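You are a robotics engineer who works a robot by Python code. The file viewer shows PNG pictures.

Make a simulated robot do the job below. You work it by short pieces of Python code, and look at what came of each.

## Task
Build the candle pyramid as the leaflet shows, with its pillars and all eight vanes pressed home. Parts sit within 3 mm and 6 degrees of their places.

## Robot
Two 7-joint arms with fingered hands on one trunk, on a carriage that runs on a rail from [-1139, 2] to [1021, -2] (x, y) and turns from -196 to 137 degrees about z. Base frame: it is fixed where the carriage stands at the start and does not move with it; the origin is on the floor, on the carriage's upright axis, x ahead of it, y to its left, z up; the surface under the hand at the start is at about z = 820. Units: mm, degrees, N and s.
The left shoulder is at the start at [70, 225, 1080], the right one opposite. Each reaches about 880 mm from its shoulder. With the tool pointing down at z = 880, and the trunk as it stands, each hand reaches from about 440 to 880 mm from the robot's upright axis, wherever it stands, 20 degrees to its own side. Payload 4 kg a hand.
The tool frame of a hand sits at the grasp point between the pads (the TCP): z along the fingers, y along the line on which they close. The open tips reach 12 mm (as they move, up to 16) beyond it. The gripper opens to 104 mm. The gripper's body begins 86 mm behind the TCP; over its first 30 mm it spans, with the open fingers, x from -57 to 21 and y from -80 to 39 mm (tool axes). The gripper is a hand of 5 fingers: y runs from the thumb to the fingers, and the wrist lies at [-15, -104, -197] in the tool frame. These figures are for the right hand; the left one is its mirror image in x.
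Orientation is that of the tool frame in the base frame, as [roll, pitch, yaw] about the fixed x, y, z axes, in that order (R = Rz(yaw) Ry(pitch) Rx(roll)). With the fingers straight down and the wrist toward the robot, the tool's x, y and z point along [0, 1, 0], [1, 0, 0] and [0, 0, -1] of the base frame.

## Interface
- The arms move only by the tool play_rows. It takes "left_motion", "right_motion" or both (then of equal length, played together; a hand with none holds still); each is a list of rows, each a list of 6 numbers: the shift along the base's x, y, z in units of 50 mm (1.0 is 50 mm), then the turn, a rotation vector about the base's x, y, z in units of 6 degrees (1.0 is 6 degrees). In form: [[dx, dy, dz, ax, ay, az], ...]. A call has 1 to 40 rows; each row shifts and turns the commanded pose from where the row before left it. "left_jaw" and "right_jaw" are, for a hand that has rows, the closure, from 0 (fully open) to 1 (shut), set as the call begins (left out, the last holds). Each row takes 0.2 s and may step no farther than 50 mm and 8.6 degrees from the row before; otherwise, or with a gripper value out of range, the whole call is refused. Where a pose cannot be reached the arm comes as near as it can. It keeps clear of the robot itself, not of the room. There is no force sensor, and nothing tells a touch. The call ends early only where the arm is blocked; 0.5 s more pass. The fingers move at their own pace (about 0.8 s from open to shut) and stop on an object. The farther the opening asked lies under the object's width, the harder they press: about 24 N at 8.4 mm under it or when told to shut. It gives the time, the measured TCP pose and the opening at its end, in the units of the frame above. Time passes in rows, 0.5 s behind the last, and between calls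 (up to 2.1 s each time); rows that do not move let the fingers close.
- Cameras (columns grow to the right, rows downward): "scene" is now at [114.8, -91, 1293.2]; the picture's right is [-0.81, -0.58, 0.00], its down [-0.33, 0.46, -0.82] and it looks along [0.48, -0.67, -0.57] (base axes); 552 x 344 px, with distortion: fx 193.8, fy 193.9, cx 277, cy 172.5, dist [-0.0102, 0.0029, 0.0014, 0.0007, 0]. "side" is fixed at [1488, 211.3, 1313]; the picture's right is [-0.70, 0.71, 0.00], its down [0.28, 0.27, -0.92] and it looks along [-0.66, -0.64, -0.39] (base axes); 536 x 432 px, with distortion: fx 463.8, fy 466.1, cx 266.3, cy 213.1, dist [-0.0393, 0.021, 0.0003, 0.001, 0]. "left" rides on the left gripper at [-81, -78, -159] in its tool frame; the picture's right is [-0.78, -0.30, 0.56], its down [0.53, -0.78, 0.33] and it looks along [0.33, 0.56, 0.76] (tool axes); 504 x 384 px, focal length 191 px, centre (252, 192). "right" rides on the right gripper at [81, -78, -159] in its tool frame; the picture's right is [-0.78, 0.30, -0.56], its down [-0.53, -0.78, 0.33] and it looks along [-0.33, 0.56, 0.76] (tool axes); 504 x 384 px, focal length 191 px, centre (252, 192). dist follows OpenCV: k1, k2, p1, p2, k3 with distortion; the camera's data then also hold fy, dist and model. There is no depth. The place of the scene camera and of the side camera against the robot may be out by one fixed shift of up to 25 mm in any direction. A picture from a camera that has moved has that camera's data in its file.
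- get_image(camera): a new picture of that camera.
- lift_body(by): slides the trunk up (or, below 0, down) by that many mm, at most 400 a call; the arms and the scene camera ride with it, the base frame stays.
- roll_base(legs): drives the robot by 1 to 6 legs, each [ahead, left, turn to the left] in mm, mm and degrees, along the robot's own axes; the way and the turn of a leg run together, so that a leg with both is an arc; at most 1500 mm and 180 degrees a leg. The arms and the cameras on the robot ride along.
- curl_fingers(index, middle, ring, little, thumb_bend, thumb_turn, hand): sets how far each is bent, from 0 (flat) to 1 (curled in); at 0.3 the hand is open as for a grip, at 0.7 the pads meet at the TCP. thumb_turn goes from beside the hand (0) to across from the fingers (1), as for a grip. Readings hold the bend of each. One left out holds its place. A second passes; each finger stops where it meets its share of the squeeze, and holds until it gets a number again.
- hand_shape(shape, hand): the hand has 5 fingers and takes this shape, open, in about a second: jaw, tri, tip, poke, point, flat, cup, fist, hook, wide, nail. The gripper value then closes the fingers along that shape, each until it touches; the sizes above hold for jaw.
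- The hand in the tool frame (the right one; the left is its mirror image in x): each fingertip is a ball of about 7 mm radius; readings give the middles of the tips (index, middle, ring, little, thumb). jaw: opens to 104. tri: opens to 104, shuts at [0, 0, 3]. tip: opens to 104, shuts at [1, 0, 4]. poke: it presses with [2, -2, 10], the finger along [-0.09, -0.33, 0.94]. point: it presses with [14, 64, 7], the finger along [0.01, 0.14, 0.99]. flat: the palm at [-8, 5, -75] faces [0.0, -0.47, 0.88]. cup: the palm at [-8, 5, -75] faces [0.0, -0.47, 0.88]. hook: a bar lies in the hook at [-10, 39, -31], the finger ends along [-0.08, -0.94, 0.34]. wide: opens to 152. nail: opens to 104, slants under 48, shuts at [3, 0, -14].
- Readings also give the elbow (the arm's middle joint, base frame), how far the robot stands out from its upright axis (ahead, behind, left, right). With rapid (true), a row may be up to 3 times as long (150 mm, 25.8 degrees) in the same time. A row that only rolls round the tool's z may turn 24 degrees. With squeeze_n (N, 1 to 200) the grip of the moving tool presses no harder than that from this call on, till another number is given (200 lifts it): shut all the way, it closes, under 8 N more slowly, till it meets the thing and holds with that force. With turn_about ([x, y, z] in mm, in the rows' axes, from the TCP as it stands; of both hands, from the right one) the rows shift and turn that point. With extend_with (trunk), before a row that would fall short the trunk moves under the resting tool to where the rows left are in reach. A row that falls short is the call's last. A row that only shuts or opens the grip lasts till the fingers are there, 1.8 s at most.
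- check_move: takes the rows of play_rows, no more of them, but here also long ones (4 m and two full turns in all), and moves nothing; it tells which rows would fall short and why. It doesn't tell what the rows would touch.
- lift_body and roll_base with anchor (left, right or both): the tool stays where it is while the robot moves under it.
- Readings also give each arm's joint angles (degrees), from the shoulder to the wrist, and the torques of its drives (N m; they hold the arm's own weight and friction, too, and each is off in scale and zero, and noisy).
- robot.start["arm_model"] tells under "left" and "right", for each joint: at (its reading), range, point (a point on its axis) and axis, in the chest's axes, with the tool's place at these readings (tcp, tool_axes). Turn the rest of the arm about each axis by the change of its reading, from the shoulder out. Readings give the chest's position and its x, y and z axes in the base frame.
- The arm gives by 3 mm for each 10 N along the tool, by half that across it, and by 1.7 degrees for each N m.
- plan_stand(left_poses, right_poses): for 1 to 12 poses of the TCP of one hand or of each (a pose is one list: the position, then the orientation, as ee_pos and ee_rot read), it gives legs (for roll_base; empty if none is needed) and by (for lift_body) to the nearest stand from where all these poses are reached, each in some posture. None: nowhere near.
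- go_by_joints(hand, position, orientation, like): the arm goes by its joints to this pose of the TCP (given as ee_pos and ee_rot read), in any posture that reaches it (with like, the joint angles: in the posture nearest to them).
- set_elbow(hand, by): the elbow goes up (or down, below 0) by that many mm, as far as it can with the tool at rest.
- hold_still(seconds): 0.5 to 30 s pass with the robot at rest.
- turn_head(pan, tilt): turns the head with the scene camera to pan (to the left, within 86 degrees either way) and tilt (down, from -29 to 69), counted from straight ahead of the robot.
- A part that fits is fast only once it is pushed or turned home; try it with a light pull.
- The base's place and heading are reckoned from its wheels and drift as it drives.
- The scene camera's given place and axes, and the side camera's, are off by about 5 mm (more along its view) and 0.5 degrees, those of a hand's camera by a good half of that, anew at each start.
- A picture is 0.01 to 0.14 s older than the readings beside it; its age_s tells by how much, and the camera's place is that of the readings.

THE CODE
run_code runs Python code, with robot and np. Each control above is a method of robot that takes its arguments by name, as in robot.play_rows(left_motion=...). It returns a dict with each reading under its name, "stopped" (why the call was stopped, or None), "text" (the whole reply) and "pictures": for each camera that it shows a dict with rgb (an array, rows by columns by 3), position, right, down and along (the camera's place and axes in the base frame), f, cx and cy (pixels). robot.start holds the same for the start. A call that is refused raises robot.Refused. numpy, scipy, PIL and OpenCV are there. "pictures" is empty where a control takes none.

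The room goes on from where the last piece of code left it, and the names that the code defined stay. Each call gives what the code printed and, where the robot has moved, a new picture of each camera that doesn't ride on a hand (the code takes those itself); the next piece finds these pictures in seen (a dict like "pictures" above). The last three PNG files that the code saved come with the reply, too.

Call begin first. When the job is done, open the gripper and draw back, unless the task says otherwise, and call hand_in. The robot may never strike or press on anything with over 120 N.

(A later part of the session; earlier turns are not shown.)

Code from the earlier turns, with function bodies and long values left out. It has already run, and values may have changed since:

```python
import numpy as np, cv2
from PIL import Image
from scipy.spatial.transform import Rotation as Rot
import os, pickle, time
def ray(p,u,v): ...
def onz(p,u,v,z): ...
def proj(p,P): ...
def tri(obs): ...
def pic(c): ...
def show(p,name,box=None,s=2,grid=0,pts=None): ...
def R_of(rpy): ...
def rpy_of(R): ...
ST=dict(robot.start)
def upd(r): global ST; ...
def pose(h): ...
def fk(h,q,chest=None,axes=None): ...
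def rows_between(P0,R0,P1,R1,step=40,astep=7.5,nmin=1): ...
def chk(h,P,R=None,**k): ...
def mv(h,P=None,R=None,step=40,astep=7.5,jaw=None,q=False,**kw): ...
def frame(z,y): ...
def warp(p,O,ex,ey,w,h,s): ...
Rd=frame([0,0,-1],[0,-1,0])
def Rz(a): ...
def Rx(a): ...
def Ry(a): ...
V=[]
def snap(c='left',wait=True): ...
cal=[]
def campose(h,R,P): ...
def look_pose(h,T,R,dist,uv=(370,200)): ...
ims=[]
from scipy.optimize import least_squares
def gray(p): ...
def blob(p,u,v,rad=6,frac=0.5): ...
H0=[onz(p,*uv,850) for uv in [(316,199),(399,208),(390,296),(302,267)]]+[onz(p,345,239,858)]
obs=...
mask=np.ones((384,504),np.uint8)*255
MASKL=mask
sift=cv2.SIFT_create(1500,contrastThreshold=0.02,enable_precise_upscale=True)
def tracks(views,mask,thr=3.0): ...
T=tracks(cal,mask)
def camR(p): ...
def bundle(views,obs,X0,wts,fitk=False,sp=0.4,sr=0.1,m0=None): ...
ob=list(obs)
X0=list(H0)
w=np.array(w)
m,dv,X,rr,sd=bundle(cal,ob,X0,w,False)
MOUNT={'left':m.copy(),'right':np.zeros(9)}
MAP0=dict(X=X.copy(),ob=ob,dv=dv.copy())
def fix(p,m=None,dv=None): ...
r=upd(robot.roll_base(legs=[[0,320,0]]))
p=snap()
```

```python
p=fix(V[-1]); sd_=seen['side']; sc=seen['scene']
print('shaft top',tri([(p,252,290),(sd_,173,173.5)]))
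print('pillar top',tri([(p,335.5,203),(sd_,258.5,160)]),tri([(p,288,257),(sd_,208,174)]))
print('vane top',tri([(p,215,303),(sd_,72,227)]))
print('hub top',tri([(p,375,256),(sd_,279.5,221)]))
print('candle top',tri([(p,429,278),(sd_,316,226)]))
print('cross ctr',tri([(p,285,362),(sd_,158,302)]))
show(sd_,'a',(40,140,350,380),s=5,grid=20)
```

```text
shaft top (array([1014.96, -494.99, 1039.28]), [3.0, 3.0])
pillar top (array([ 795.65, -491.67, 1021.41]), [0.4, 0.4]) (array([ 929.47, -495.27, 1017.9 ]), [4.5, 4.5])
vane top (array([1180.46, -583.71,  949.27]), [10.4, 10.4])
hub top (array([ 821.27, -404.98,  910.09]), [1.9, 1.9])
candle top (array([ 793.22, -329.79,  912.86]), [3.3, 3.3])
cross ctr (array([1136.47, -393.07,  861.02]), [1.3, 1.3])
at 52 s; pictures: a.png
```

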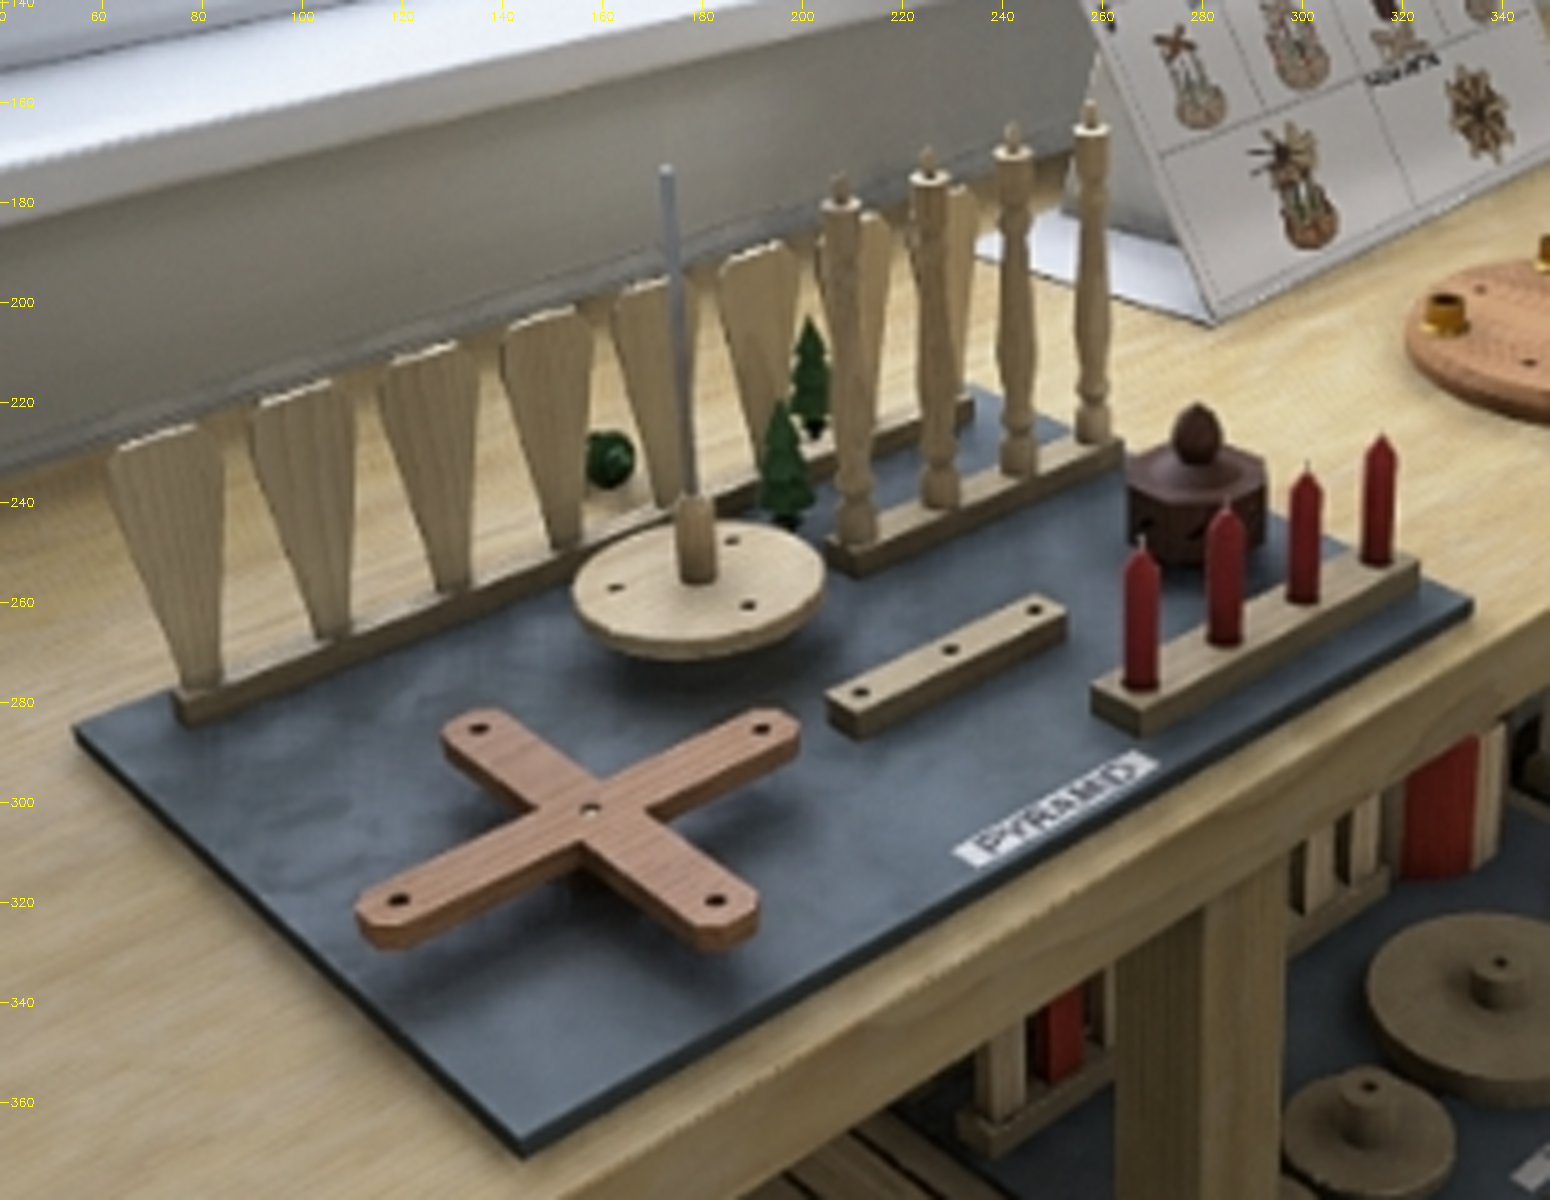

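```python
def save(ims,name,cols=2):
    h=max(i.shape[0] for i in ims); w=max(i.shape[1] for i in ims)
    rows=(len(ims)+cols-1)//cols; A=np.zeros((h*rows,w*cols,3),np.uint8)
    for k,i in enumerate(ims): A[k//cols*h:k//cols*h+i.shape[0],k%cols*w:k%cols*w+i.shape[1]]=i
    if max(A.shape)>1990: s=1990/max(A.shape); A=cv2.resize(A,None,fx=s,fy=s,interpolation=cv2.INTER_AREA)
    Image.fromarray(A).save(name+'.png')
def ok(h,P,R=None):
    t=chk(h,P,R); g=t.startswith('every row is in reach')
    if not g: print('NOT OK',np.array(P),t[:400])
    return g
def go(h,P,R=None,**k):
    if not ok(h,P,R): raise RuntimeError('unreachable')
    r=mv(h,P,R,**k)
    if r.get('stopped'): raise RuntimeError('stopped')
    return r
def still(t=0.5): return upd(robot.hold_still(seconds=t))
tv=[]
for P,R in [([1080,-520,1085],Rz(-10)@Rx(-15)@Rd),([1200,-480,1000],Rz(-30)@Rd),([1000,-690,1060],Rz(-10)@Rd),([900,-680,1030],Rz(15)@Rd)]:
    if P[1]<-600 and pose('left')[0][1]>-600: go('left',[1150,-520,1100],q=True); go('left',[1050,-650,1100],R,q=True)
    r=go('left',P,R); print(r['left_elbow']); still(); tv.append(snap())
save([show(p,None,s=1.95) for p in tv],'a')
```

```text
left at [1077.4 -519.1 1087.1] err [-2.6  0.9  2.1] ang 0.3 gap 0.0 q [59.4, 81.1, -82.4, 121.3, 27.6, -35.1, 61.2]
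[1307.9, -132.4, 1346.5]
left at [1201.4 -480.2  999.7] err [ 1.4 -0.2 -0.3] ang 0.7 gap 0.0 q [59.7, 83.5, -89.5, 95.3, 106.6, -26.6, -34.2]
[1313.6, -118.9, 1352.0]
left at [1002.7 -688.9 1059. ] err [ 2.7  1.1 -1. ] ang 0.2 gap 0.0 q [76.0, 44.0, -89.0, 78.6, 61.4, -47.2, 34.7]
[1197.4, -322.5, 1318.8]
left at [ 900.3 -677.  1032.8] err [0.3 3.  2.8] ang 0.2 gap 0.0 q [72.7, 28.5, -89.3, 79.7, 39.7, -68.3, 77.2]
[1118.5, -363.7, 1288.6]
at 62 s; pictures: scene, side, a.png
```

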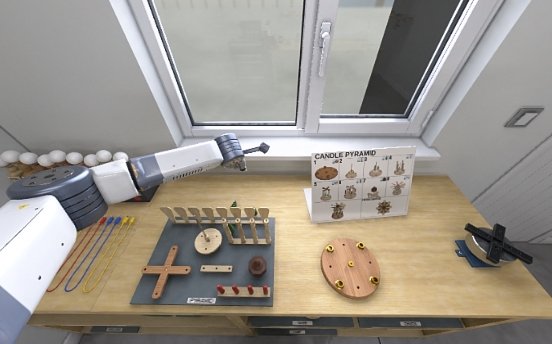

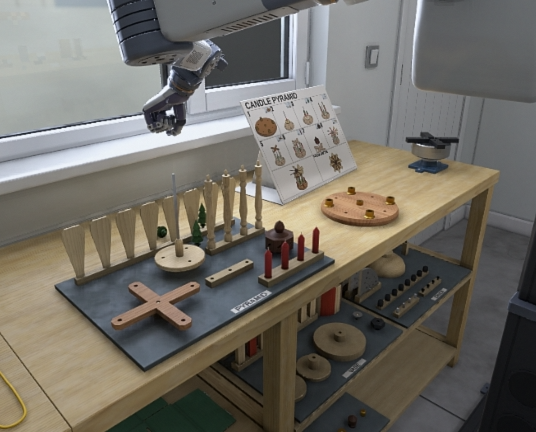

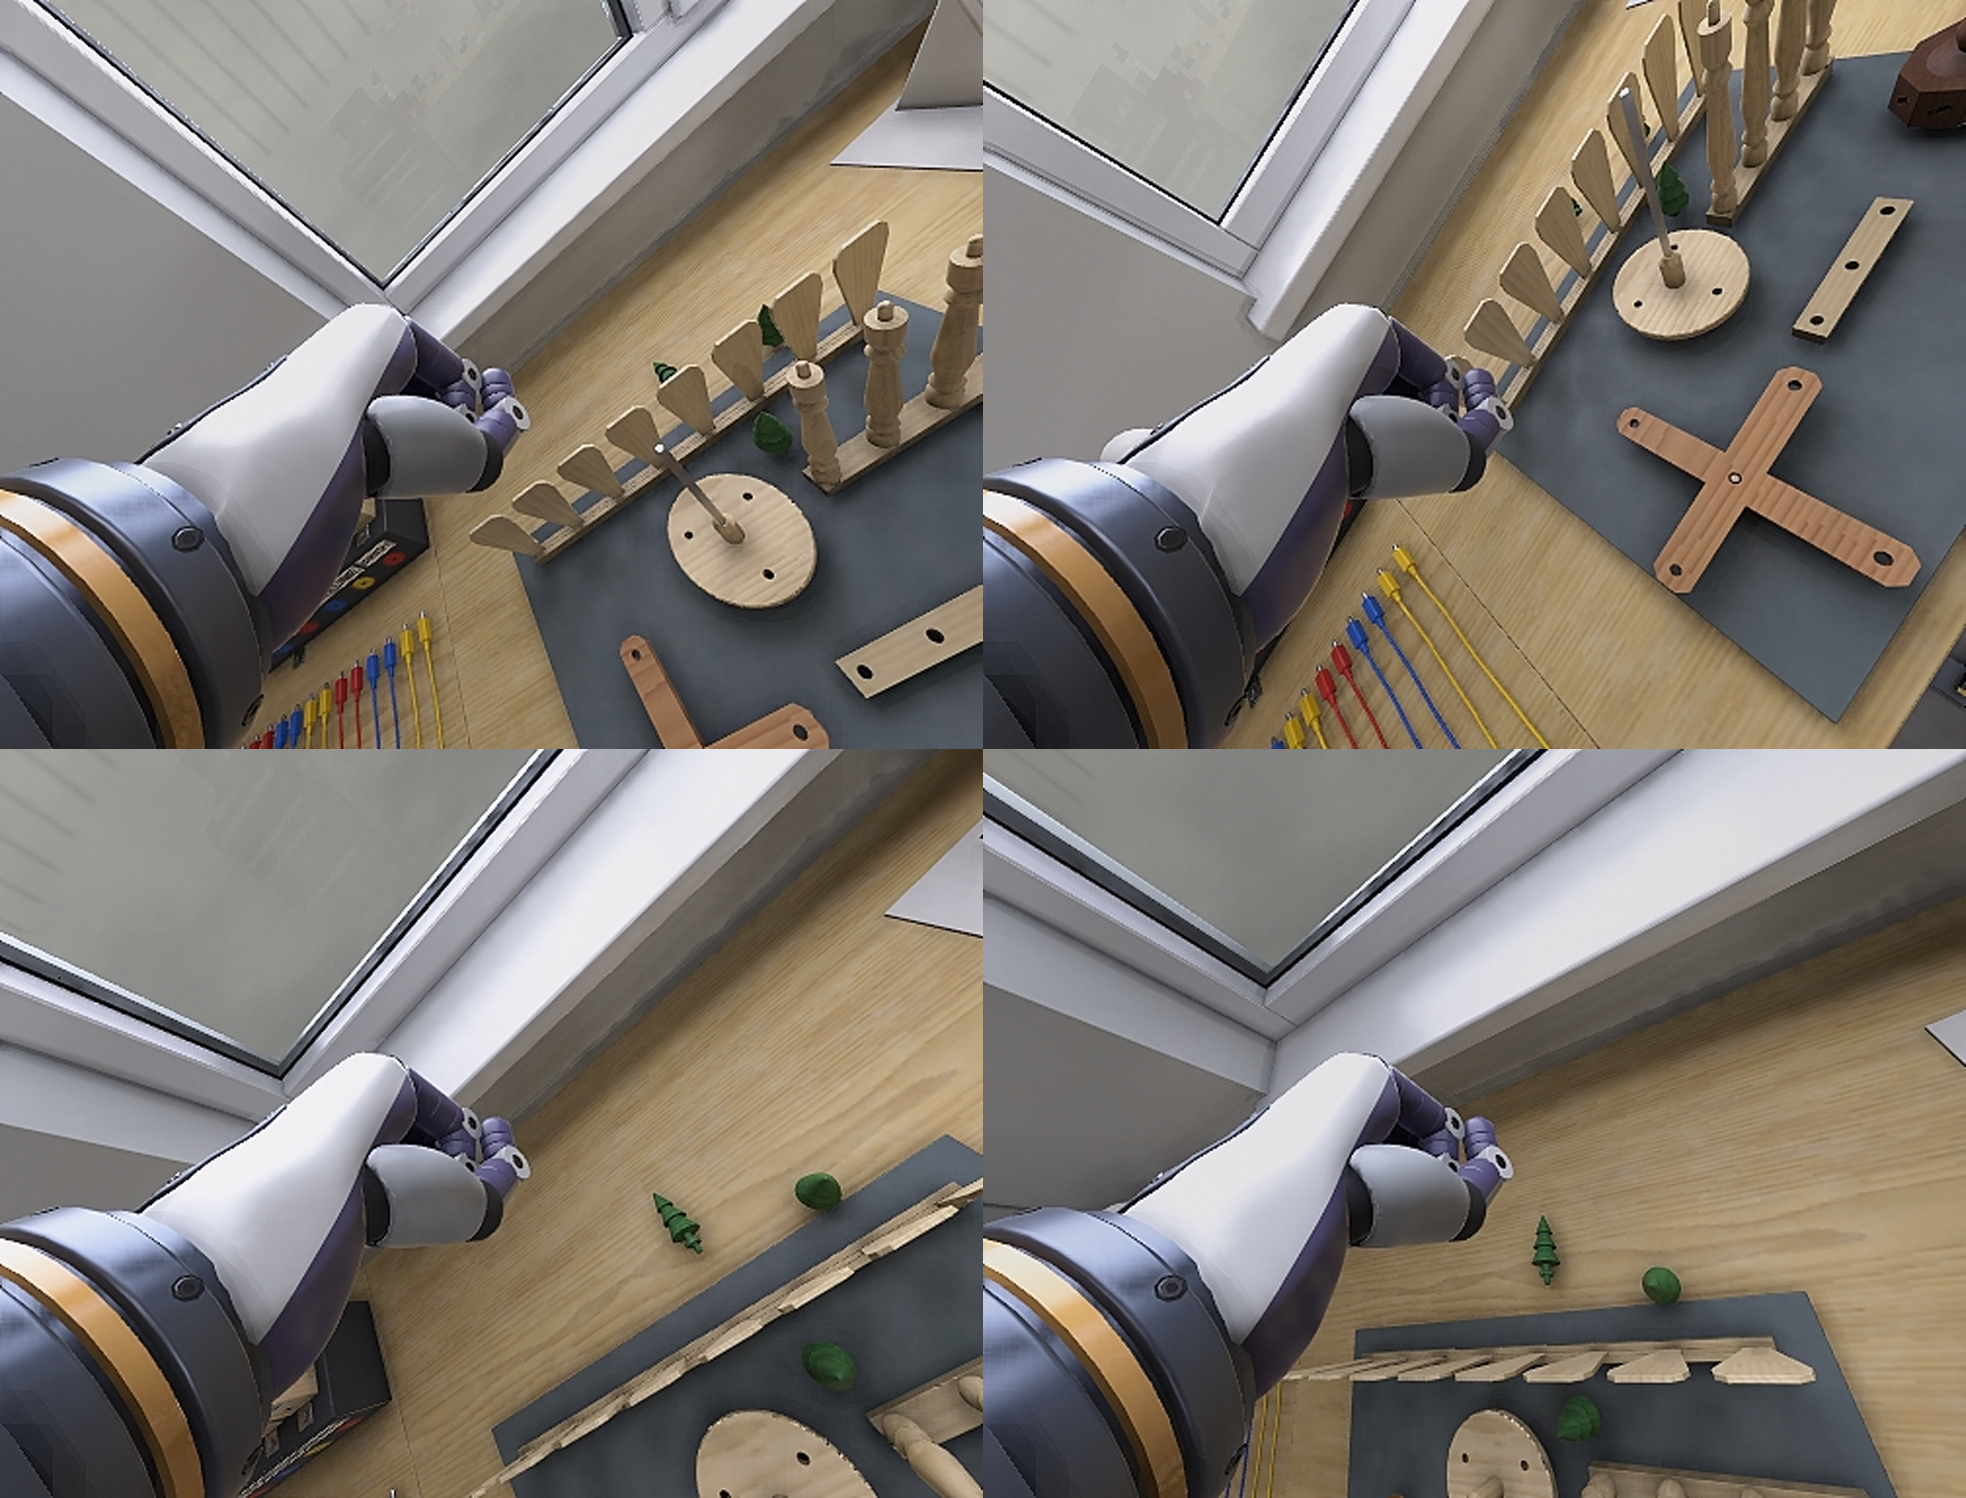

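```python
go('left',[900,-600,1100],Rd,q=True)
go('left',[690,-480,1100],Rz(-30)@Rd,q=True)
R=Rz(-30)@Rd; P=look_pose('left',[499.6,-417.7,845],R,240,(360,220)); print(P)
go('left',P,R); still()
def holes_uv(p,X): return np.array([blob(p,*proj(p,x)[0],rad=7 if j<4 else 5)[:2] for j,x in enumerate(X)])
HB=MAP0['X'][:5].copy()
def fitcam_t(p,X,uv,rot=0.0):
    def res(d):
        q=fix(p,dv=d); return np.r_[(proj(q,X)-uv).ravel()/0.1,d[:3]/3,d[3:]/(rot+1e-3)]
    s=least_squares(res,np.zeros(6)); return s.x,np.abs(s.fun[:-6]).max()*0.1
def rowmv(h,d,n=1,rv=(0,0,0),**kw):
    return upd(robot.play_rows(**{h+'_motion':[list(map(float,np.r_[np.array(d)/50/n,np.array(rv)/6/n]))]*n},**kw))
P00=pose('left')[0]; log=[]
def rec(tag):
    p=snap(); q=fix(p); uv=holes_uv(q,HB); d,e=fitcam_t(p,HB,uv,0.0)
    print(tag,'meas',pose('left')[0]-P00,'rot',ST['left_ee_rot'],'vis',pose('left')[0]-P00+d[:3],'e %.2f'%e)
rec('start')
for d in [(0,0,0),(0,0,0),(0,0,0),(.5,0,0),(.5,0,0),(.5,0,0),(.5,0,0),(-.5,0,0),(-.5,0,0),(-.5,0,0),(-.5,0,0),(0,1,0),(0,1,0),(0,-1,0),(0,-1,0),(0,0,-10),(0,0,10),(0,0,0)]:
    rowmv('left',d); rec(str(d))
```

```text
[ 563.72 -479.25  919.13]
left at [ 563.4 -482.   921.8] err [-0.32 -2.75  2.67] ang 0.2 gap 0.0 q [58.4, -3.6, -99.1, 76.0, 25.2, -59.0, 69.2]
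start meas [0. 0. 0.] rot [-180.0, 0.2, -29.9] vis [ 1.69 -0.84  0.34] e 0.04
(0, 0, 0) meas [0.3 0.9 0.7] rot [-180.0, 0.2, -29.9] vis [1.73 0.1  0.88] e 0.06
(0, 0, 0) meas [0.1 1.  0.7] rot [-180.0, 0.2, -29.9] vis [1.77 0.24 0.93] e 0.06
(0, 0, 0) meas [0.3 0.9 0.7] rot [-180.0, 0.2, -29.9] vis [1.91 0.17 0.82] e 0.11
(0.5, 0, 0) meas [0.6 0.4 0.2] rot [-179.9, 0.2, -29.8] vis [ 0.71  0.88 -0.64] e 0.09
(0.5, 0, 0) meas [ 1.4 -0.4 -0.1] rot [-180.0, 0.2, -29.9] vis [ 1.23 -0.84 -0.09] e 0.19
(0.5, 0, 0) meas [ 1.1  0.  -0.5] rot [-179.9, 0.3, -29.9] vis [ 1.22 -0.9  -0.09] e 0.23
(0.5, 0, 0) meas [ 1.4  0.3 -1.3] rot [-180.0, 0.2, -29.8] vis [ 0.99 -0.86 -2.64] e 0.08
(-0.5, 0, 0) meas [ 1.5  0.4 -1.3] rot [-180.0, 0.2, -29.9] vis [ 1.12 -0.66 -2.89] e 0.09
(-0.5, 0, 0) meas [ 1.3  1.1 -0.6] rot [-180.0, 0.2, -29.9] vis [ 1.95  0.14 -1.12] e 0.13
(-0.5, 0, 0) meas [ 0.1 -0.3 -1.4] rot [-180.0, 0.2, -29.9] vis [ 1.53  0.01 -2.94] e 0.23
(-0.5, 0, 0) meas [ 1.  -0.3 -1. ] rot [-180.0, 0.2, -29.8] vis [ 1.43 -0.63 -0.24] e 0.10
(0, 1, 0) meas [-0.4  0.2 -1.4] rot [-180.0, 0.2, -29.9] vis [ 0.89 -0.09 -0.72] e 0.16
(0, 1, 0) meas [-0.2  0.7 -1.3] rot [-180.0, 0.2, -29.9] vis [ 0.68  1.13 -1.42] e 0.07
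(0, -1, 0) meas [ 0.4  1.5 -0.9] rot [-180.0, 0.2, -29.8] vis [ 1.77  1.53 -0.55] e 0.07
(0, -1, 0) meas [-1.  -0.1 -1.2] rot [-180.0, 0.2, -29.9] vis [ 1.1   0.99 -2.6 ] e 0.07
(0, 0, -10) meas [  0.3  -0.6 -11. ] rot [-179.9, 0.2, -29.9] vis [  0.74  -1.14 -10.17] e 0.11
(0, 0, 10) meas [-1.2 -0.4 -0.1] rot [-180.0, 0.2, -29.9] vis [-0.71 -0.59 -1.28] e 0.08
(0, 0, 0) meas [-1.1 -0.6 -0.3] rot [-180.0, 0.2, -29.9] vis [-0.41 -1.03 -1.05] e 0.13
at 75 s; pictures: scene, side
```

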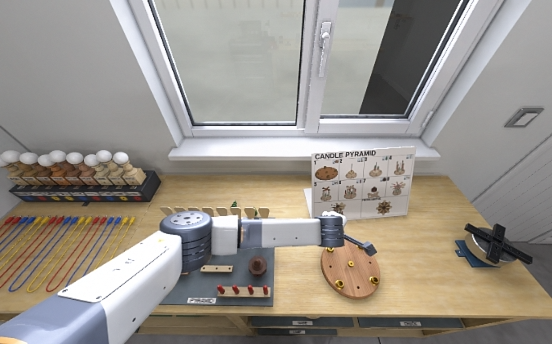

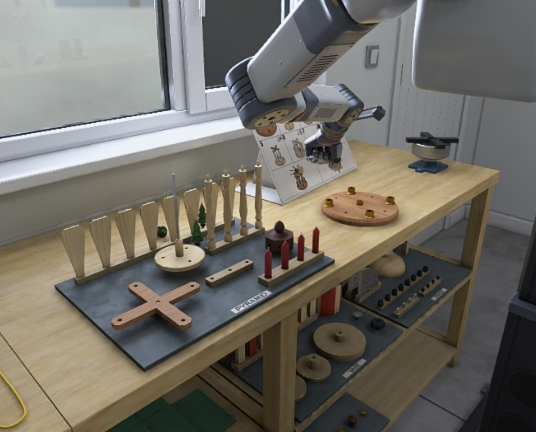

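```python
tests=V[-19:]
q0=fix(tests[0]); uv0=holes_uv(q0,HB)
g0=cv2.cvtColor(tests[0]['rgb'],cv2.COLOR_RGB2GRAY)
cm=[0]+[(0,0,0),(0,0,0),(0,0,0),(.5,0,0),(.5,0,0),(.5,0,0),(.5,0,0),(-.5,0,0),(-.5,0,0),(-.5,0,0),(-.5,0,0),(0,1,0),(0,1,0),(0,-1,0),(0,-1,0),(0,0,-10),(0,0,10),(0,0,0)]
for p,c in zip(tests,cm):
    uv=holes_uv(fix(p),HB)
    def res(d): return (proj(fix(tests[0],dv=np.r_[d,0,0,0]),HB)-proj(q0,HB)-(uv-uv0)).ravel()
    d=least_squares(res,np.zeros(3)).x
    print(c,'duv',(uv-uv0).mean(0),'vis',d,'picpos',p['position']-tests[0]['position'],'read',p['P']-tests[0]['P'],'q',p['q'])
```

```text
0 duv [0. 0.] vis [0. 0. 0.] picpos [0. 0. 0.] read [0. 0. 0.] q [58.4, -3.5, -99.2, 76.2, 25.0, -59.0, 69.3]
(0, 0, 0) duv [ 0.09 -0.16] vis [ 0.17 -0.01 -0.16] picpos [ 0.5 -0.1  0. ] read [0.3 0.9 0.7] q [58.3, -3.5, -99.2, 76.2, 25.0, -59.0, 69.3]
(0, 0, 0) duv [ 0.1  -0.23] vis [ 0.26  0.02 -0.12] picpos [ 0.3 -0.1  0. ] read [0.1 1.  0.7] q [58.4, -3.5, -99.2, 76.2, 25.0, -59.0, 69.3]
(0, 0, 0) duv [ 0.19 -0.23] vis [ 0.29 -0.05 -0.13] picpos [ 0.4 -0.2  0.1] read [0.3 0.9 0.7] q [58.4, -3.5, -99.2, 76.2, 25.0, -59.0, 69.3]
(0.5, 0, 0) duv [ 0.47 -0.46] vis [ 0.6  -0.21 -0.55] picpos [ 1.7 -1.4  0.7] read [0.6 0.4 0.2] q [57.3, -3.4, -97.9, 75.9, 24.3, -59.3, 68.1]
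(0.5, 0, 0) duv [ 0.93 -0.5 ] vis [ 0.88 -0.53 -0.43] picpos [ 2.3 -1.   0. ] read [ 1.4 -0.4 -0.1] q [56.0, -3.0, -96.2, 76.1, 23.3, -59.8, 66.6]
(0.5, 0, 0) duv [ 0.77 -0.47] vis [ 0.8  -0.41 -0.3 ] picpos [ 2.  -0.9 -0.2] read [ 1.1  0.  -0.5] q [54.6, -2.9, -94.5, 76.1, 22.4, -60.3, 65.1]
(0.5, 0, 0) duv [ 1.57 -0.89] vis [ 1.43 -0.95 -1.32] picpos [2.8 0.  0.4] read [ 1.4  0.3 -1.3] q [54.6, -2.9, -94.5, 75.9, 22.2, -60.2, 65.2]
(-0.5, 0, 0) duv [ 1.39 -1.13] vis [ 1.53 -0.74 -1.67] picpos [2.9 0.1 0.3] read [ 1.5  0.4 -1.3] q [54.5, -2.9, -94.5, 75.9, 22.2, -60.2, 65.2]
(-0.5, 0, 0) duv [ 0.83 -1.02] vis [ 1.23 -0.3  -1.15] picpos [ 2.  -0.4 -0.2] read [ 1.3  1.1 -0.6] q [54.6, -2.9, -94.5, 76.1, 22.3, -60.3, 65.1]
(-0.5, 0, 0) duv [ 1.21 -0.38] vis [ 0.85 -0.85 -0.78] picpos [ 0.8 -1.6  1.1] read [ 0.1 -0.3 -1.4] q [54.6, -3.1, -94.5, 75.9, 22.3, -60.3, 65.1]
(-0.5, 0, 0) duv [ 0.86 -0.17] vis [ 0.4  -0.75 -1.3 ] picpos [ 1.4 -1.6 -1.6] read [ 1.  -0.3 -1. ] q [54.5, -3.1, -94.5, 75.7, 22.2, -60.2, 65.1]
(0, 1, 0) duv [-0.14 -0.4 ] vis [ 0.13  0.12 -1.45] picpos [ 0.2 -0.6 -1.7] read [-0.4  0.2 -1.4] q [54.4, -3.1, -94.5, 75.9, 22.1, -60.3, 65.2]
(0, 1, 0) duv [-0.99 -1.01] vis [ 0.27  1.06 -1.62] picpos [ 1.1  0.  -1.2] read [-0.2  0.7 -1.3] q [54.4, -3.1, -94.5, 76.1, 22.0, -60.5, 65.3]
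(0, -1, 0) duv [-0.5  -1.19] vis [ 0.62  0.71 -2.07] picpos [ 0.6 -0.2 -2. ] read [ 0.4  1.5 -0.9] q [54.4, -3.1, -94.5, 75.9, 22.1, -60.4, 65.2]
(0, -1, 0) duv [0.08 0.11] vis [-0.33 -0.35 -1.88] picpos [-0.9 -2.3 -0.1] read [-1.  -0.1 -1.2] q [54.4, -3.3, -94.4, 75.5, 22.2, -60.2, 65.0]
(0, 0, -10) duv [-0.75 -1.71] vis [ -0.43  -0.16 -11.97] picpos [  0.3  -0.7 -12.3] read [  0.3  -0.6 -11. ] q [53.5, -3.6, -94.7, 74.0, 21.4, -59.0, 65.1]
(0, 0, 10) duv [-0.15  0.67] vis [-0.95 -0.42 -1.68] picpos [ 0.3 -0.8 -0.2] read [-1.2 -0.4 -0.1] q [54.2, -3.3, -94.1, 75.6, 22.0, -60.3, 64.7]
(0, 0, 0) duv [0.39 0.68] vis [-0.69 -0.84 -1.59] picpos [ 0.2 -1.1 -0.5] read [-1.1 -0.6 -0.3] q [54.2, -3.3, -94.1, 75.5, 22.0, -60.3, 64.7]
at 75 s; pictures: none, as the robot has not moved
```

```python
go('left',[640,-470,1100],q=True); go('left',[900,-470,1130],Rz(-10)@Rd,q=True)
upd(robot.hand_shape(shape='fist',hand='right'))
B0=np.array([500,-418,845.])
planR=[(Rd,270,(154,240)),(Rz(30)@Rd,260,(154,220)),(Rz(60)@Rd,270,(154,220)),(Rz(60)@Rx(15)@Rd,260,(154,150)),(Rz(30)@Rx(20)@Rd,270,(174,130)),(Rz(45)@Rx(-20)@Rd,250,(150,280)),(Rz(80)@Rx(-10)@Rd,250,(150,250))]
r=go('right',[400,-450,1100],Rz(20)@Rd); print(r['right_elbow'])
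for R,d,uv in planR:
    P=look_pose('right',B0,R,d,uv); print(P, ok('right',P,R))
```

```text
right at [ 399.9 -449.7 1099.1] err [-0.1  0.3 -0.9] ang 0.4 gap 0.2 q [-5.8, 54.3, 11.0, 124.3, 58.6, -75.0, 3.6]
[247.3, -73.7, 1184.4]
[ 435.63 -447.21  951.03] True
[ 438.64 -466.84  937.36] True
[ 469.14 -489.59  947.03] True
[ 409.19 -506.49  918.64] True
[ 365.98 -422.33  923.39] True
[ 491.86 -476.28  952.13] True
[ 516.27 -485.24  939.24] True
at 83 s; pictures: scene, side
```

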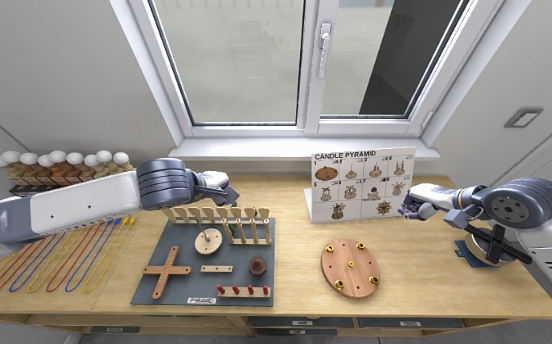

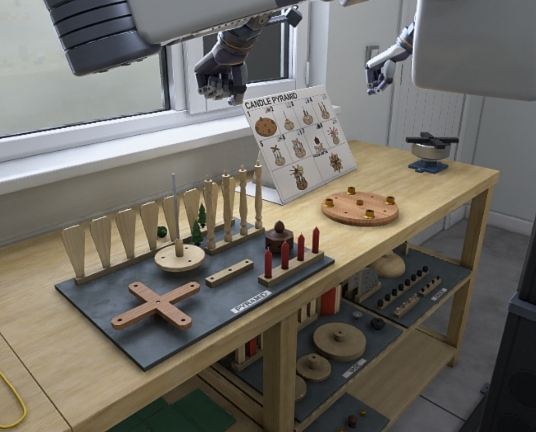

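```python
calR=[]
for R,d,uv in planR:
    P=look_pose('right',B0,R,d,uv); r=go('right',P,R); still(); calR.append(snap('right'))
save([show(p,None,s=1.3) for p in calR],'a',3)
obsR=[]
for i,p in enumerate(calR):
    uv=holes_uv(fix(p),HB); print(np.abs(uv-proj(fix(p),HB)).max())
    for j in range(5): obsR.append((i,j,*uv[j]))
MASKR=MASKL[:,::-1].copy()
TR_=tracks([fix(p) for p in calR],MASKR,4); print(len(TR_))
ob=list(obsR); X0=list(HB); w=[1/0.15]*len(obsR)
for t in TR_:
    X,e=tri([(calR[a[0]],a[1],a[2]) for a in t])
    for a in t: ob.append((a[0],len(X0),a[1],a[2])); w.append(1/0.35)
    X0.append(X)
w=np.array(w)
mR,dv,X,rr,sd=bundle(calR,ob,X0,w,False,sp=0.55)
print('m',mR,'sd',sd);print(dv);print(X[:5]-HB);print(np.sqrt((rr[:35]**2).mean()),np.median(np.abs(rr[35:])))
```

```text
right at [ 435.8 -447.6  952.9] err [ 0.17 -0.39  1.87] ang 0.5 gap 0.2 q [-11.5, 35.8, -2.9, 118.4, 22.8, -65.2, 20.0]
right at [ 438.8 -466.9  936.9] err [ 0.16 -0.06 -0.46] ang 0.4 gap 0.2 q [-3.9, 47.5, -11.1, 107.0, 52.1, -53.4, -11.8]
right at [ 470.1 -490.4  946.3] err [ 0.96 -0.81 -0.73] ang 0.6 gap 0.2 q [12.8, 47.6, -22.1, 95.5, 75.3, -63.0, -48.0]
right at [ 408.4 -504.9  918.1] err [-0.79  1.59 -0.54] ang 0.4 gap 0.2 q [22.6, 46.6, -29.2, 84.5, 66.7, -71.8, -47.4]
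right at [ 367.  -422.8  924.4] err [ 1.02 -0.47  1.01] ang 0.3 gap 0.2 q [3.0, 57.9, -19.8, 101.9, 57.5, -66.0, -9.4]
right at [ 489.2 -477.2  951.4] err [-2.66 -0.92 -0.73] ang 0.1 gap 0.2 q [-6.7, 48.7, -12.9, 103.2, 84.6, -35.5, -48.9]
right at [ 516.5 -484.5  940.6] err [0.23 0.74 1.36] ang 0.4 gap 0.2 q [18.4, 44.4, -28.1, 87.4, 91.7, -67.5, -73.1]
2.157421463964667
2.851549873658257
2.303990928600797
2.7590944200704826
2.2397802335777612
5.134468892548057
5.225168540766333
226
Traceback (most recent call last):
  File "code21", line 18, in <module>
    mR,dv,X,rr,sd=bundle(calR,ob,X0,w,False,sp=0.55)
                  ~~~~~~^^^^^^^^^^^^^^^^^^^^^^^^^^^^
  File "code14", line 16, in bundle
    s=least_squares(res,x,loss='soft_l1',x_scale='jac')
<run_path>.BrokenOff: this piece has run for an hour
at 96 s; pictures: scene, side, a.png
```

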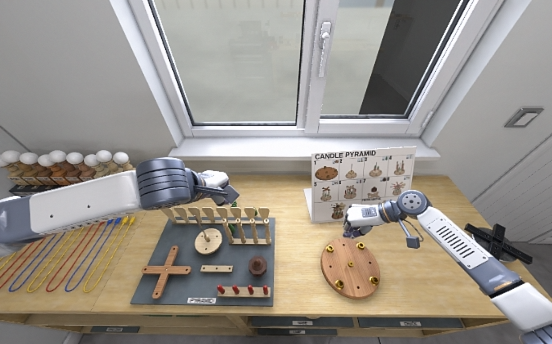

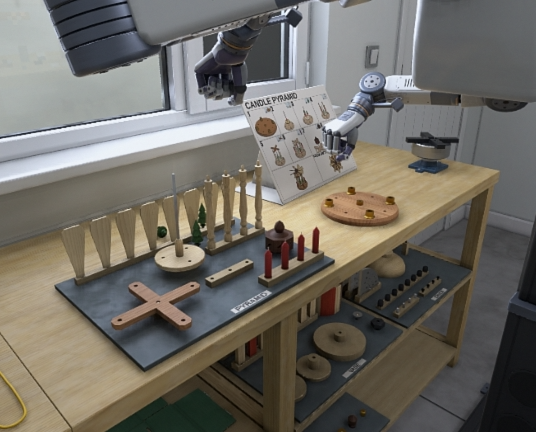

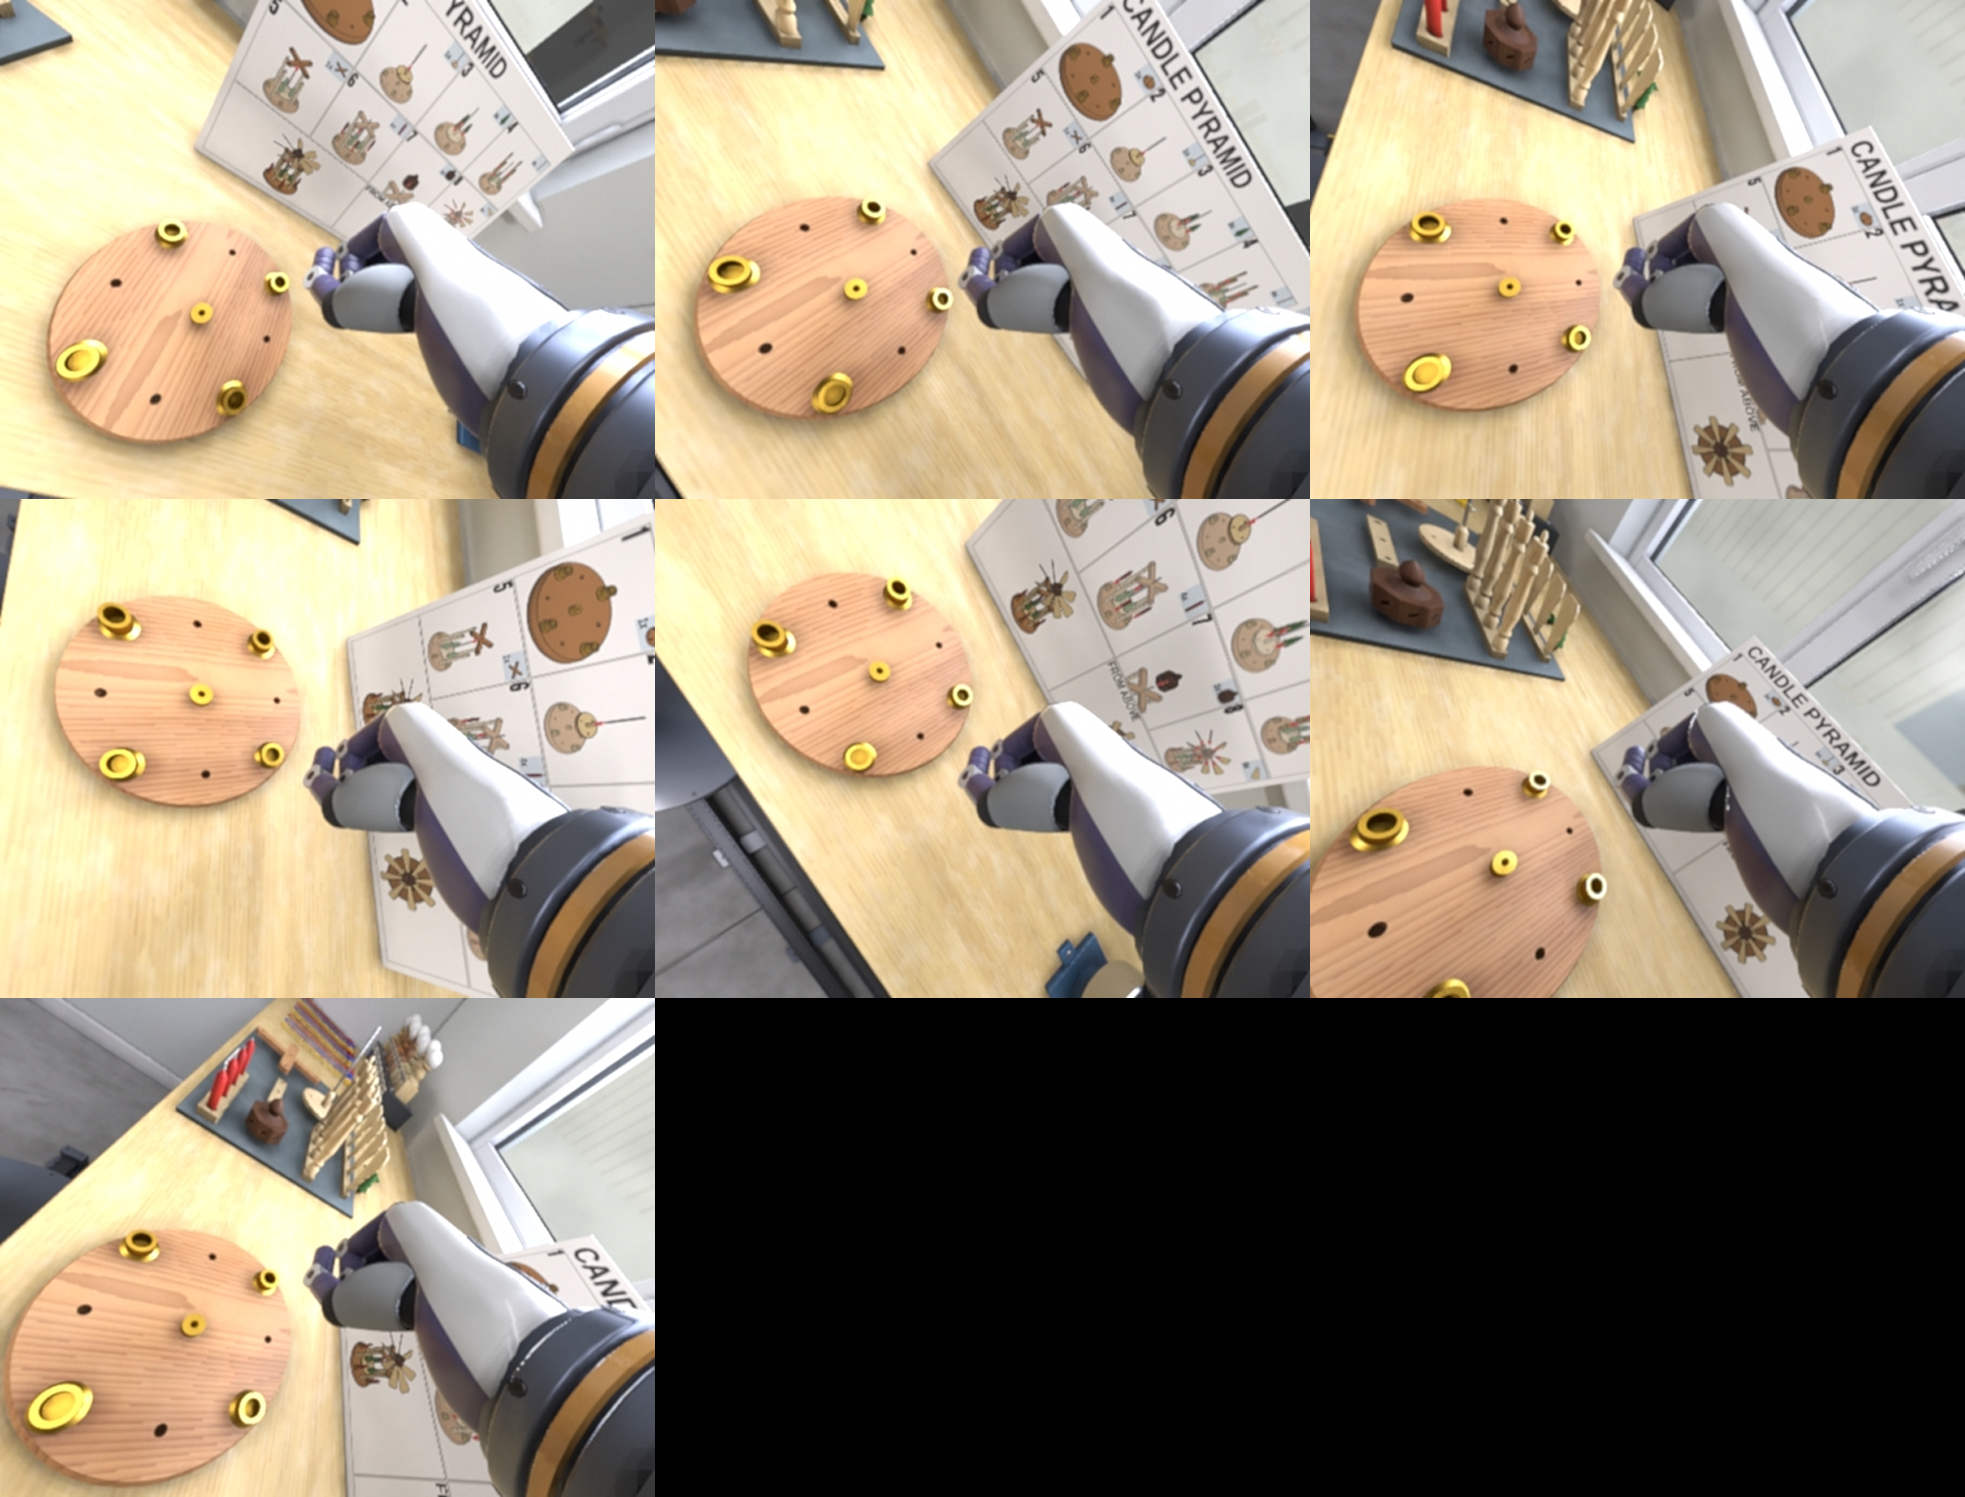

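```python
import scipy.sparse as sp_, scipy.sparse.linalg as spl
def gn(res,x,iters=15,eps=1e-4,robust=None):
    x=np.array(x,float)
    for it in range(iters):
        r=res(x); J=np.stack([(res(x+eps*e)-r)/eps for e in np.eye(len(x))],1)
        w=np.ones(len(r)) if robust is None else 1/np.sqrt(1+(r/robust)**2)
        dx=np.linalg.lstsq(J*w[:,None],-r*w,rcond=None)[0]; x=x+dx
        if np.abs(dx).max()<1e-3: break
    Jw=J*w[:,None]
    return x,res(x),np.sqrt(np.diag(np.linalg.pinv(Jw.T@Jw)))
def bundle(views,obs,X0,wts,cams=None,sp=0.55,sr=0.1,iters=12,fixm=False):
    t0=time.time()
    nv=len(views); npt=len(X0); obs=np.array(obs); I=obs[:,0].astype(int);J=obs[:,1].astype(int); n=len(obs)
    ci=np.array([0 if p['cam']=='left' else 1 for p in views])
    R0=np.array([camR(p) for p in views]); C0=np.array([p['position'] for p in views])
    m=np.array([MOUNT['left'][:6],MOUNT['right'][:6]]); mprior=m.copy() if fixm else np.zeros((2,6)); dv=np.zeros((nv,6)); X=np.array(X0,float)
    def f(m,dv,X):
        R=Rot.from_rotvec(np.radians(dv[:,3:])).as_matrix()@R0@Rot.from_rotvec(np.radians(m[ci,3:])).as_matrix()
        C=C0+np.einsum('nij,nj->ni',R0,m[ci,:3])+dv[:,:3]
        Y=np.einsum('nij,ni->nj',R[I],X[J]-C[I])
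        return (Y[:,:2]/Y[:,2:]*191.3+np.array([251.5,191.5])-obs[:,2:])
    N=12+6*nv+3*npt
    pw=np.r_[np.tile(np.array([1/3]*3+[1/0.35]*3)*(100 if fixm else 1),2),np.tile([1/sp]*3+[1/sr]*3,nv),np.zeros(3*npt)+1e-3]
    for it in range(iters):
        r=f(m,dv,X); e=np.linalg.norm(r,axis=1)*wts; W=wts/np.sqrt(1+(e/(2 if it>2 else 10))**2)
        rows=[];cols=[];vals=[]
        def add(c,d):
            for a in range(2): rows.append(2*np.arange(n)+a); cols.append(c); vals.append(d[:,a]*W)
        for k in range(6):
            E=np.zeros(6);E[k]=1e-3
            add(6*ci[I]+k,(f(m+E,dv,X)-r)/1e-3); add(12+6*I+k,(f(m,dv+E,X)-r)/1e-3)
            if k<3: add(12+6*nv+3*J+k,(f(m,dv,X+E[:3])-r)/1e-3)
        A=sp_.csr_matrix((np.concatenate(vals),(np.concatenate(rows),np.concatenate(cols))),shape=(2*n,N))
        Hs=(A.T@A+sp_.diags(pw**2)).tocsc(); g=A.T@(r*W[:,None]).ravel()+pw**2*np.r_[(m-mprior).ravel(),dv.ravel(),np.zeros(3*npt)]
        lu=spl.splu(Hs); dx=-lu.solve(g); m=m+dx[:12].reshape(2,6); dv=dv+dx[12:12+6*nv].reshape(nv,6); X=X+dx[12+6*nv:].reshape(npt,3)
        if time.time()-t0>60: break
    sd=np.sqrt([lu.solve(np.eye(1,N,k)[0])[k] for k in range(12)])
    return m,dv,X,f(m,dv,X),sd.reshape(2,6)
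t0=time.time()
m,dv,X,rr,sd=bundle(calR,ob,X0,w)
print(time.time()-t0)
print('m',m,'sd',sd);print(dv);print(X[:5]-HB);print(np.sqrt((rr[:35]**2).mean()),np.median(np.abs(rr[35:])))
```

```text
0.22594118118286133
m [[ 0.    0.    0.    0.    0.    0.  ]
 [ 0.38 -1.11  1.07 -0.1  -0.05  0.01]] sd [[3.   3.   3.   0.35 0.35 0.35]
 [0.85 0.59 0.89 0.13 0.1  0.13]]
[[-0.16 -0.16  0.21  0.07 -0.01 -0.03]
 [ 0.02 -0.05 -0.22 -0.03  0.04 -0.05]
 [-0.61  1.52 -0.09 -0.01  0.04 -0.01]
 [ 0.04 -0.73  0.11  0.01 -0.03  0.04]
 [ 0.07 -0.2   0.4  -0.01 -0.02  0.02]
 [ 0.01 -0.22 -0.03 -0.08 -0.07 -0.01]
 [ 0.63 -0.17 -0.38  0.07  0.05  0.04]]
[[-3.02  0.26  2.02]
 [-2.37  0.19  2.15]
 [-2.41 -0.42  1.99]
 [-3.01 -0.41  1.62]
 [-2.69 -0.11  1.87]]
0.036624687850610085 0.11135535304225641
at 96 s; pictures: none, as the robot has not moved
```

```python
MOUNT['right'][:6]=m[1]
go('right',[300,-470,1000],Rz(60)@Rx(-20)@Rd,q=True)
go('left',[640,-470,1110],Rz(-30)@Rd,q=True)
cal2=[]
for R,d,uv in [(Rz(-60)@Rd,260,(350,220)),(Rz(-45)@Rx(20)@Rd,260,(340,140)),(Rz(-10)@Rx(15)@Rd,260,(350,160)),(Rz(10)@Rd,260,(360,220)),(Rz(-25)@Rx(-20)@Rd,270,(350,270))]:
    P=look_pose('left',B0,R,d,uv); r=go('left',P,R,q=True); print(P,r['left_elbow']); still(); cal2.append(snap())
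views=cal2+[tests[0],tests[8],tests[-3]]+calR
ob=[];X0=list(HB);w=[]
for i,p in enumerate(views):
    uv=holes_uv(fix(p),HB+[-2,0,1])
    for j in range(5): ob.append((i,j,*uv[j])); w.append(1/0.15)
def addtracks(views,idx,mask,ob,X0,w,thr=4):
    for t in tracks([fix(views[i]) for i in idx],mask,thr):
        X,e=tri([(fix(views[idx[a[0]]]),a[1],a[2]) for a in t])
        for a in t: ob.append((idx[a[0]],len(X0),a[1],a[2])); w.append(1/0.3)
        X0.append(X)
addtracks(views,list(range(6)),MASKL,ob,X0,w); addtracks(views,list(range(8,15)),MASKR,ob,X0,w)
m,dv,X,rr,sd=bundle(views,ob,X0,np.array(w))
print('m',m,'sd',sd);print(dv);print(X[:5]);print(np.sqrt((rr[:75]**2).mean()),np.median(np.abs(rr[75:])))
```

```text
[ 528.72 -490.98  937.36] [923.2, -356.6, 1204.3]
[ 615.67 -471.39  918.21] [944.0, -363.2, 1208.8]
[ 618.52 -413.59  922.  ] [961.9, -344.4, 1179.0]
[ 588.29 -419.2   938.56] [902.7, -317.5, 1159.3]
[ 534.09 -453.83  966.53] [939.1, -307.7, 1140.2]
m [[-0.12 -1.85  0.64  0.01  0.36  0.07]
 [ 0.23 -1.51  1.29 -0.01 -0.09 -0.01]] sd [[0.59 0.58 0.72 0.11 0.1  0.12]
 [0.6  0.5  0.7  0.1  0.09 0.11]]
[[-0.15 -0.04 -0.37 -0.02 -0.01  0.04]
 [ 0.44  0.05 -0.13  0.02 -0.02 -0.02]
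 [-0.02 -0.1   0.06 -0.    0.03  0.  ]
 [-0.41  0.78  0.54  0.09  0.03 -0.07]
 [ 0.03  0.33 -0.11  0.02  0.01 -0.05]
 [ 0.44 -0.46  0.3  -0.02 -0.1   0.04]
 [-0.8  -0.6  -1.18 -0.04  0.08  0.02]
 [-0.18 -0.11  0.88 -0.04  0.05  0.02]
 [-0.15  0.23  0.25  0.12 -0.03 -0.03]
 [ 0.02  0.11 -0.24 -0.02  0.04 -0.05]
 [-0.52  1.44 -0.11 -0.03  0.03 -0.01]
 [ 0.24 -0.81  0.25  0.   -0.04  0.06]
 [ 0.18 -0.13  0.47 -0.01 -0.03  0.04]
 [ 0.03 -0.32 -0.13 -0.07 -0.09 -0.03]
 [ 0.84 -0.36 -0.46  0.04  0.03  0.03]]
[[ 504.39 -488.66  842.46]
 [ 426.52 -424.34  842.3 ]
 [ 490.96 -346.53  842.22]
 [ 568.73 -410.89  842.54]
 [ 497.67 -417.66  852.07]]
0.05001136183189926 0.10301296250356984
at 111 s; pictures: scene, side
```

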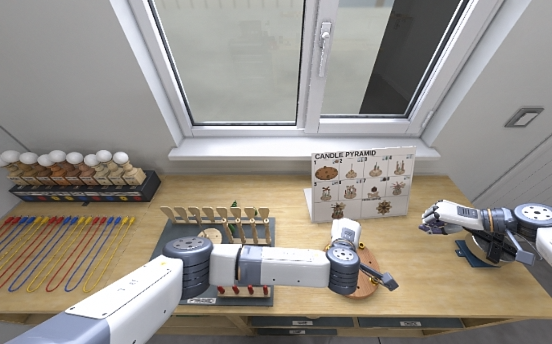

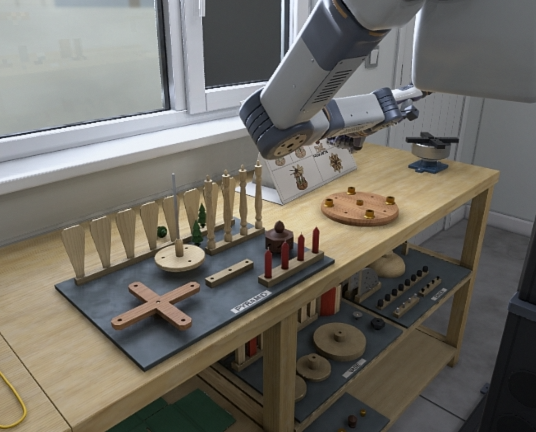

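```python
def shifted(p,t,yaw):
    q=dict(p); c=np.array([498,-418,0.]); Rr=Rz(yaw)
    q['position']=Rr@(p['position']-c)+c+t
    for k in('right','down','along'): q[k]=Rr@p[k]
    return q
t=np.array([-2,0,0.]); yw=0.
ob2=list(ob);X2=list(X0);w2=list(w)
for i,p in enumerate(cal):
    uv=holes_uv(fix(p),HB)
    for j in range(5): ob2.append((15+i,j,*uv[j])); w2.append(1/0.15)
addtracks(views+cal,list(range(15,23)),MASKL,ob2,X2,w2)
for it in range(6):
    vv=views+[shifted(p,t,yw) for p in cal]
    m,dv,X,rr,sd=bundle(vv,ob2,X2,np.array(w2))
    t[:2]+=dv[15:,:2].mean(0)-dv[:15,:2].mean(0); yw+=dv[15:,5].mean()-dv[:15,5].mean()
print(t,yw);print('m',m,'sd',sd);print(X[:5],np.linalg.norm(X[:4,:2]-X[4,:2],axis=1),dv[15:].mean(0),dv[:8].mean(0),dv[8:15].mean(0))
MOUNT['left'][:6]=m[0];MOUNT['right'][:6]=m[1]; HB=X[:5].copy()
go('left',[500,-420,1030],Rz(0)@Rd)
ims=[]
for sh,j in [('tri',0.85),('jaw',0.85),('tip',0.85)]:
    upd(robot.hand_shape(shape=sh,hand='left')); r=rowmv('left',(0,0,0),left_jaw=j)
    print(sh,r['left_finger_gap'],r['left_fingertips'],r['left_bend'])
    a=snap('right'); b=snap('left'); u,v=proj(fix(a),pose('left')[0])[0]
    ims+= [show(a,None,(u-90,v-90,u+90,v+60),s=3.5),show(b,None,(150,130,330,280),s=3.5)]
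save([ims[0],ims[2],ims[4],ims[1],ims[3],ims[5]],'a',3)
```

```text
[-0.88  0.12  0.  ] 0.05624000100262594
m [[-0.67 -1.09  0.83 -0.02  0.42  0.05]
 [ 0.02 -1.69  1.36  0.02 -0.11 -0.01]] sd [[0.44 0.41 0.59 0.08 0.07 0.09]
 [0.52 0.45 0.59 0.09 0.08 0.09]]
[[ 505.03 -488.92  841.53]
 [ 426.9  -424.4   841.45]
 [ 491.5  -346.34  841.39]
 [ 569.55 -410.88  841.64]
 [ 498.25 -417.69  851.21]] [71.55 71.67 71.67 71.62] [ 0.02  0.   -0.02 -0.   -0.01 -0.  ] [-0.16 -0.01  0.02 -0.    0.02 -0.  ] [ 0.16  0.01 -0.    0.01 -0.02  0.  ]
NOT OK [ 500 -420 1030] left hand would fall short: row 5 (row 5: the arm would meet the robot's body; short by 16.0 mm and 6.0 degrees; no clear posture reaches the last pose from here; it does with the tool turned by [-11.0, 11.0, 0.0] degrees about the base axes; with extend_with the robot looks for a place from which the rows are in reach)
left fingertips at the last pose, as now bent (base frame): [[495.0, -414.0, 1
Traceback (most recent call last):
  File "code24", line 19, in <module>
    go('left',[500,-420,1030],Rz(0)@Rd)
    ~~^^^^^^^^^^^^^^^^^^^^^^^^^^^^^^^^^
  File "code17", line 13, in go
    if not ok(h,P,R): raise RuntimeError('unreachable')
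                      ^^^^^^^^^^^^^^^^^^^^^^^^^^^^^^^^^
RuntimeError: unreachable
at 111 s; pictures: scene, side
```

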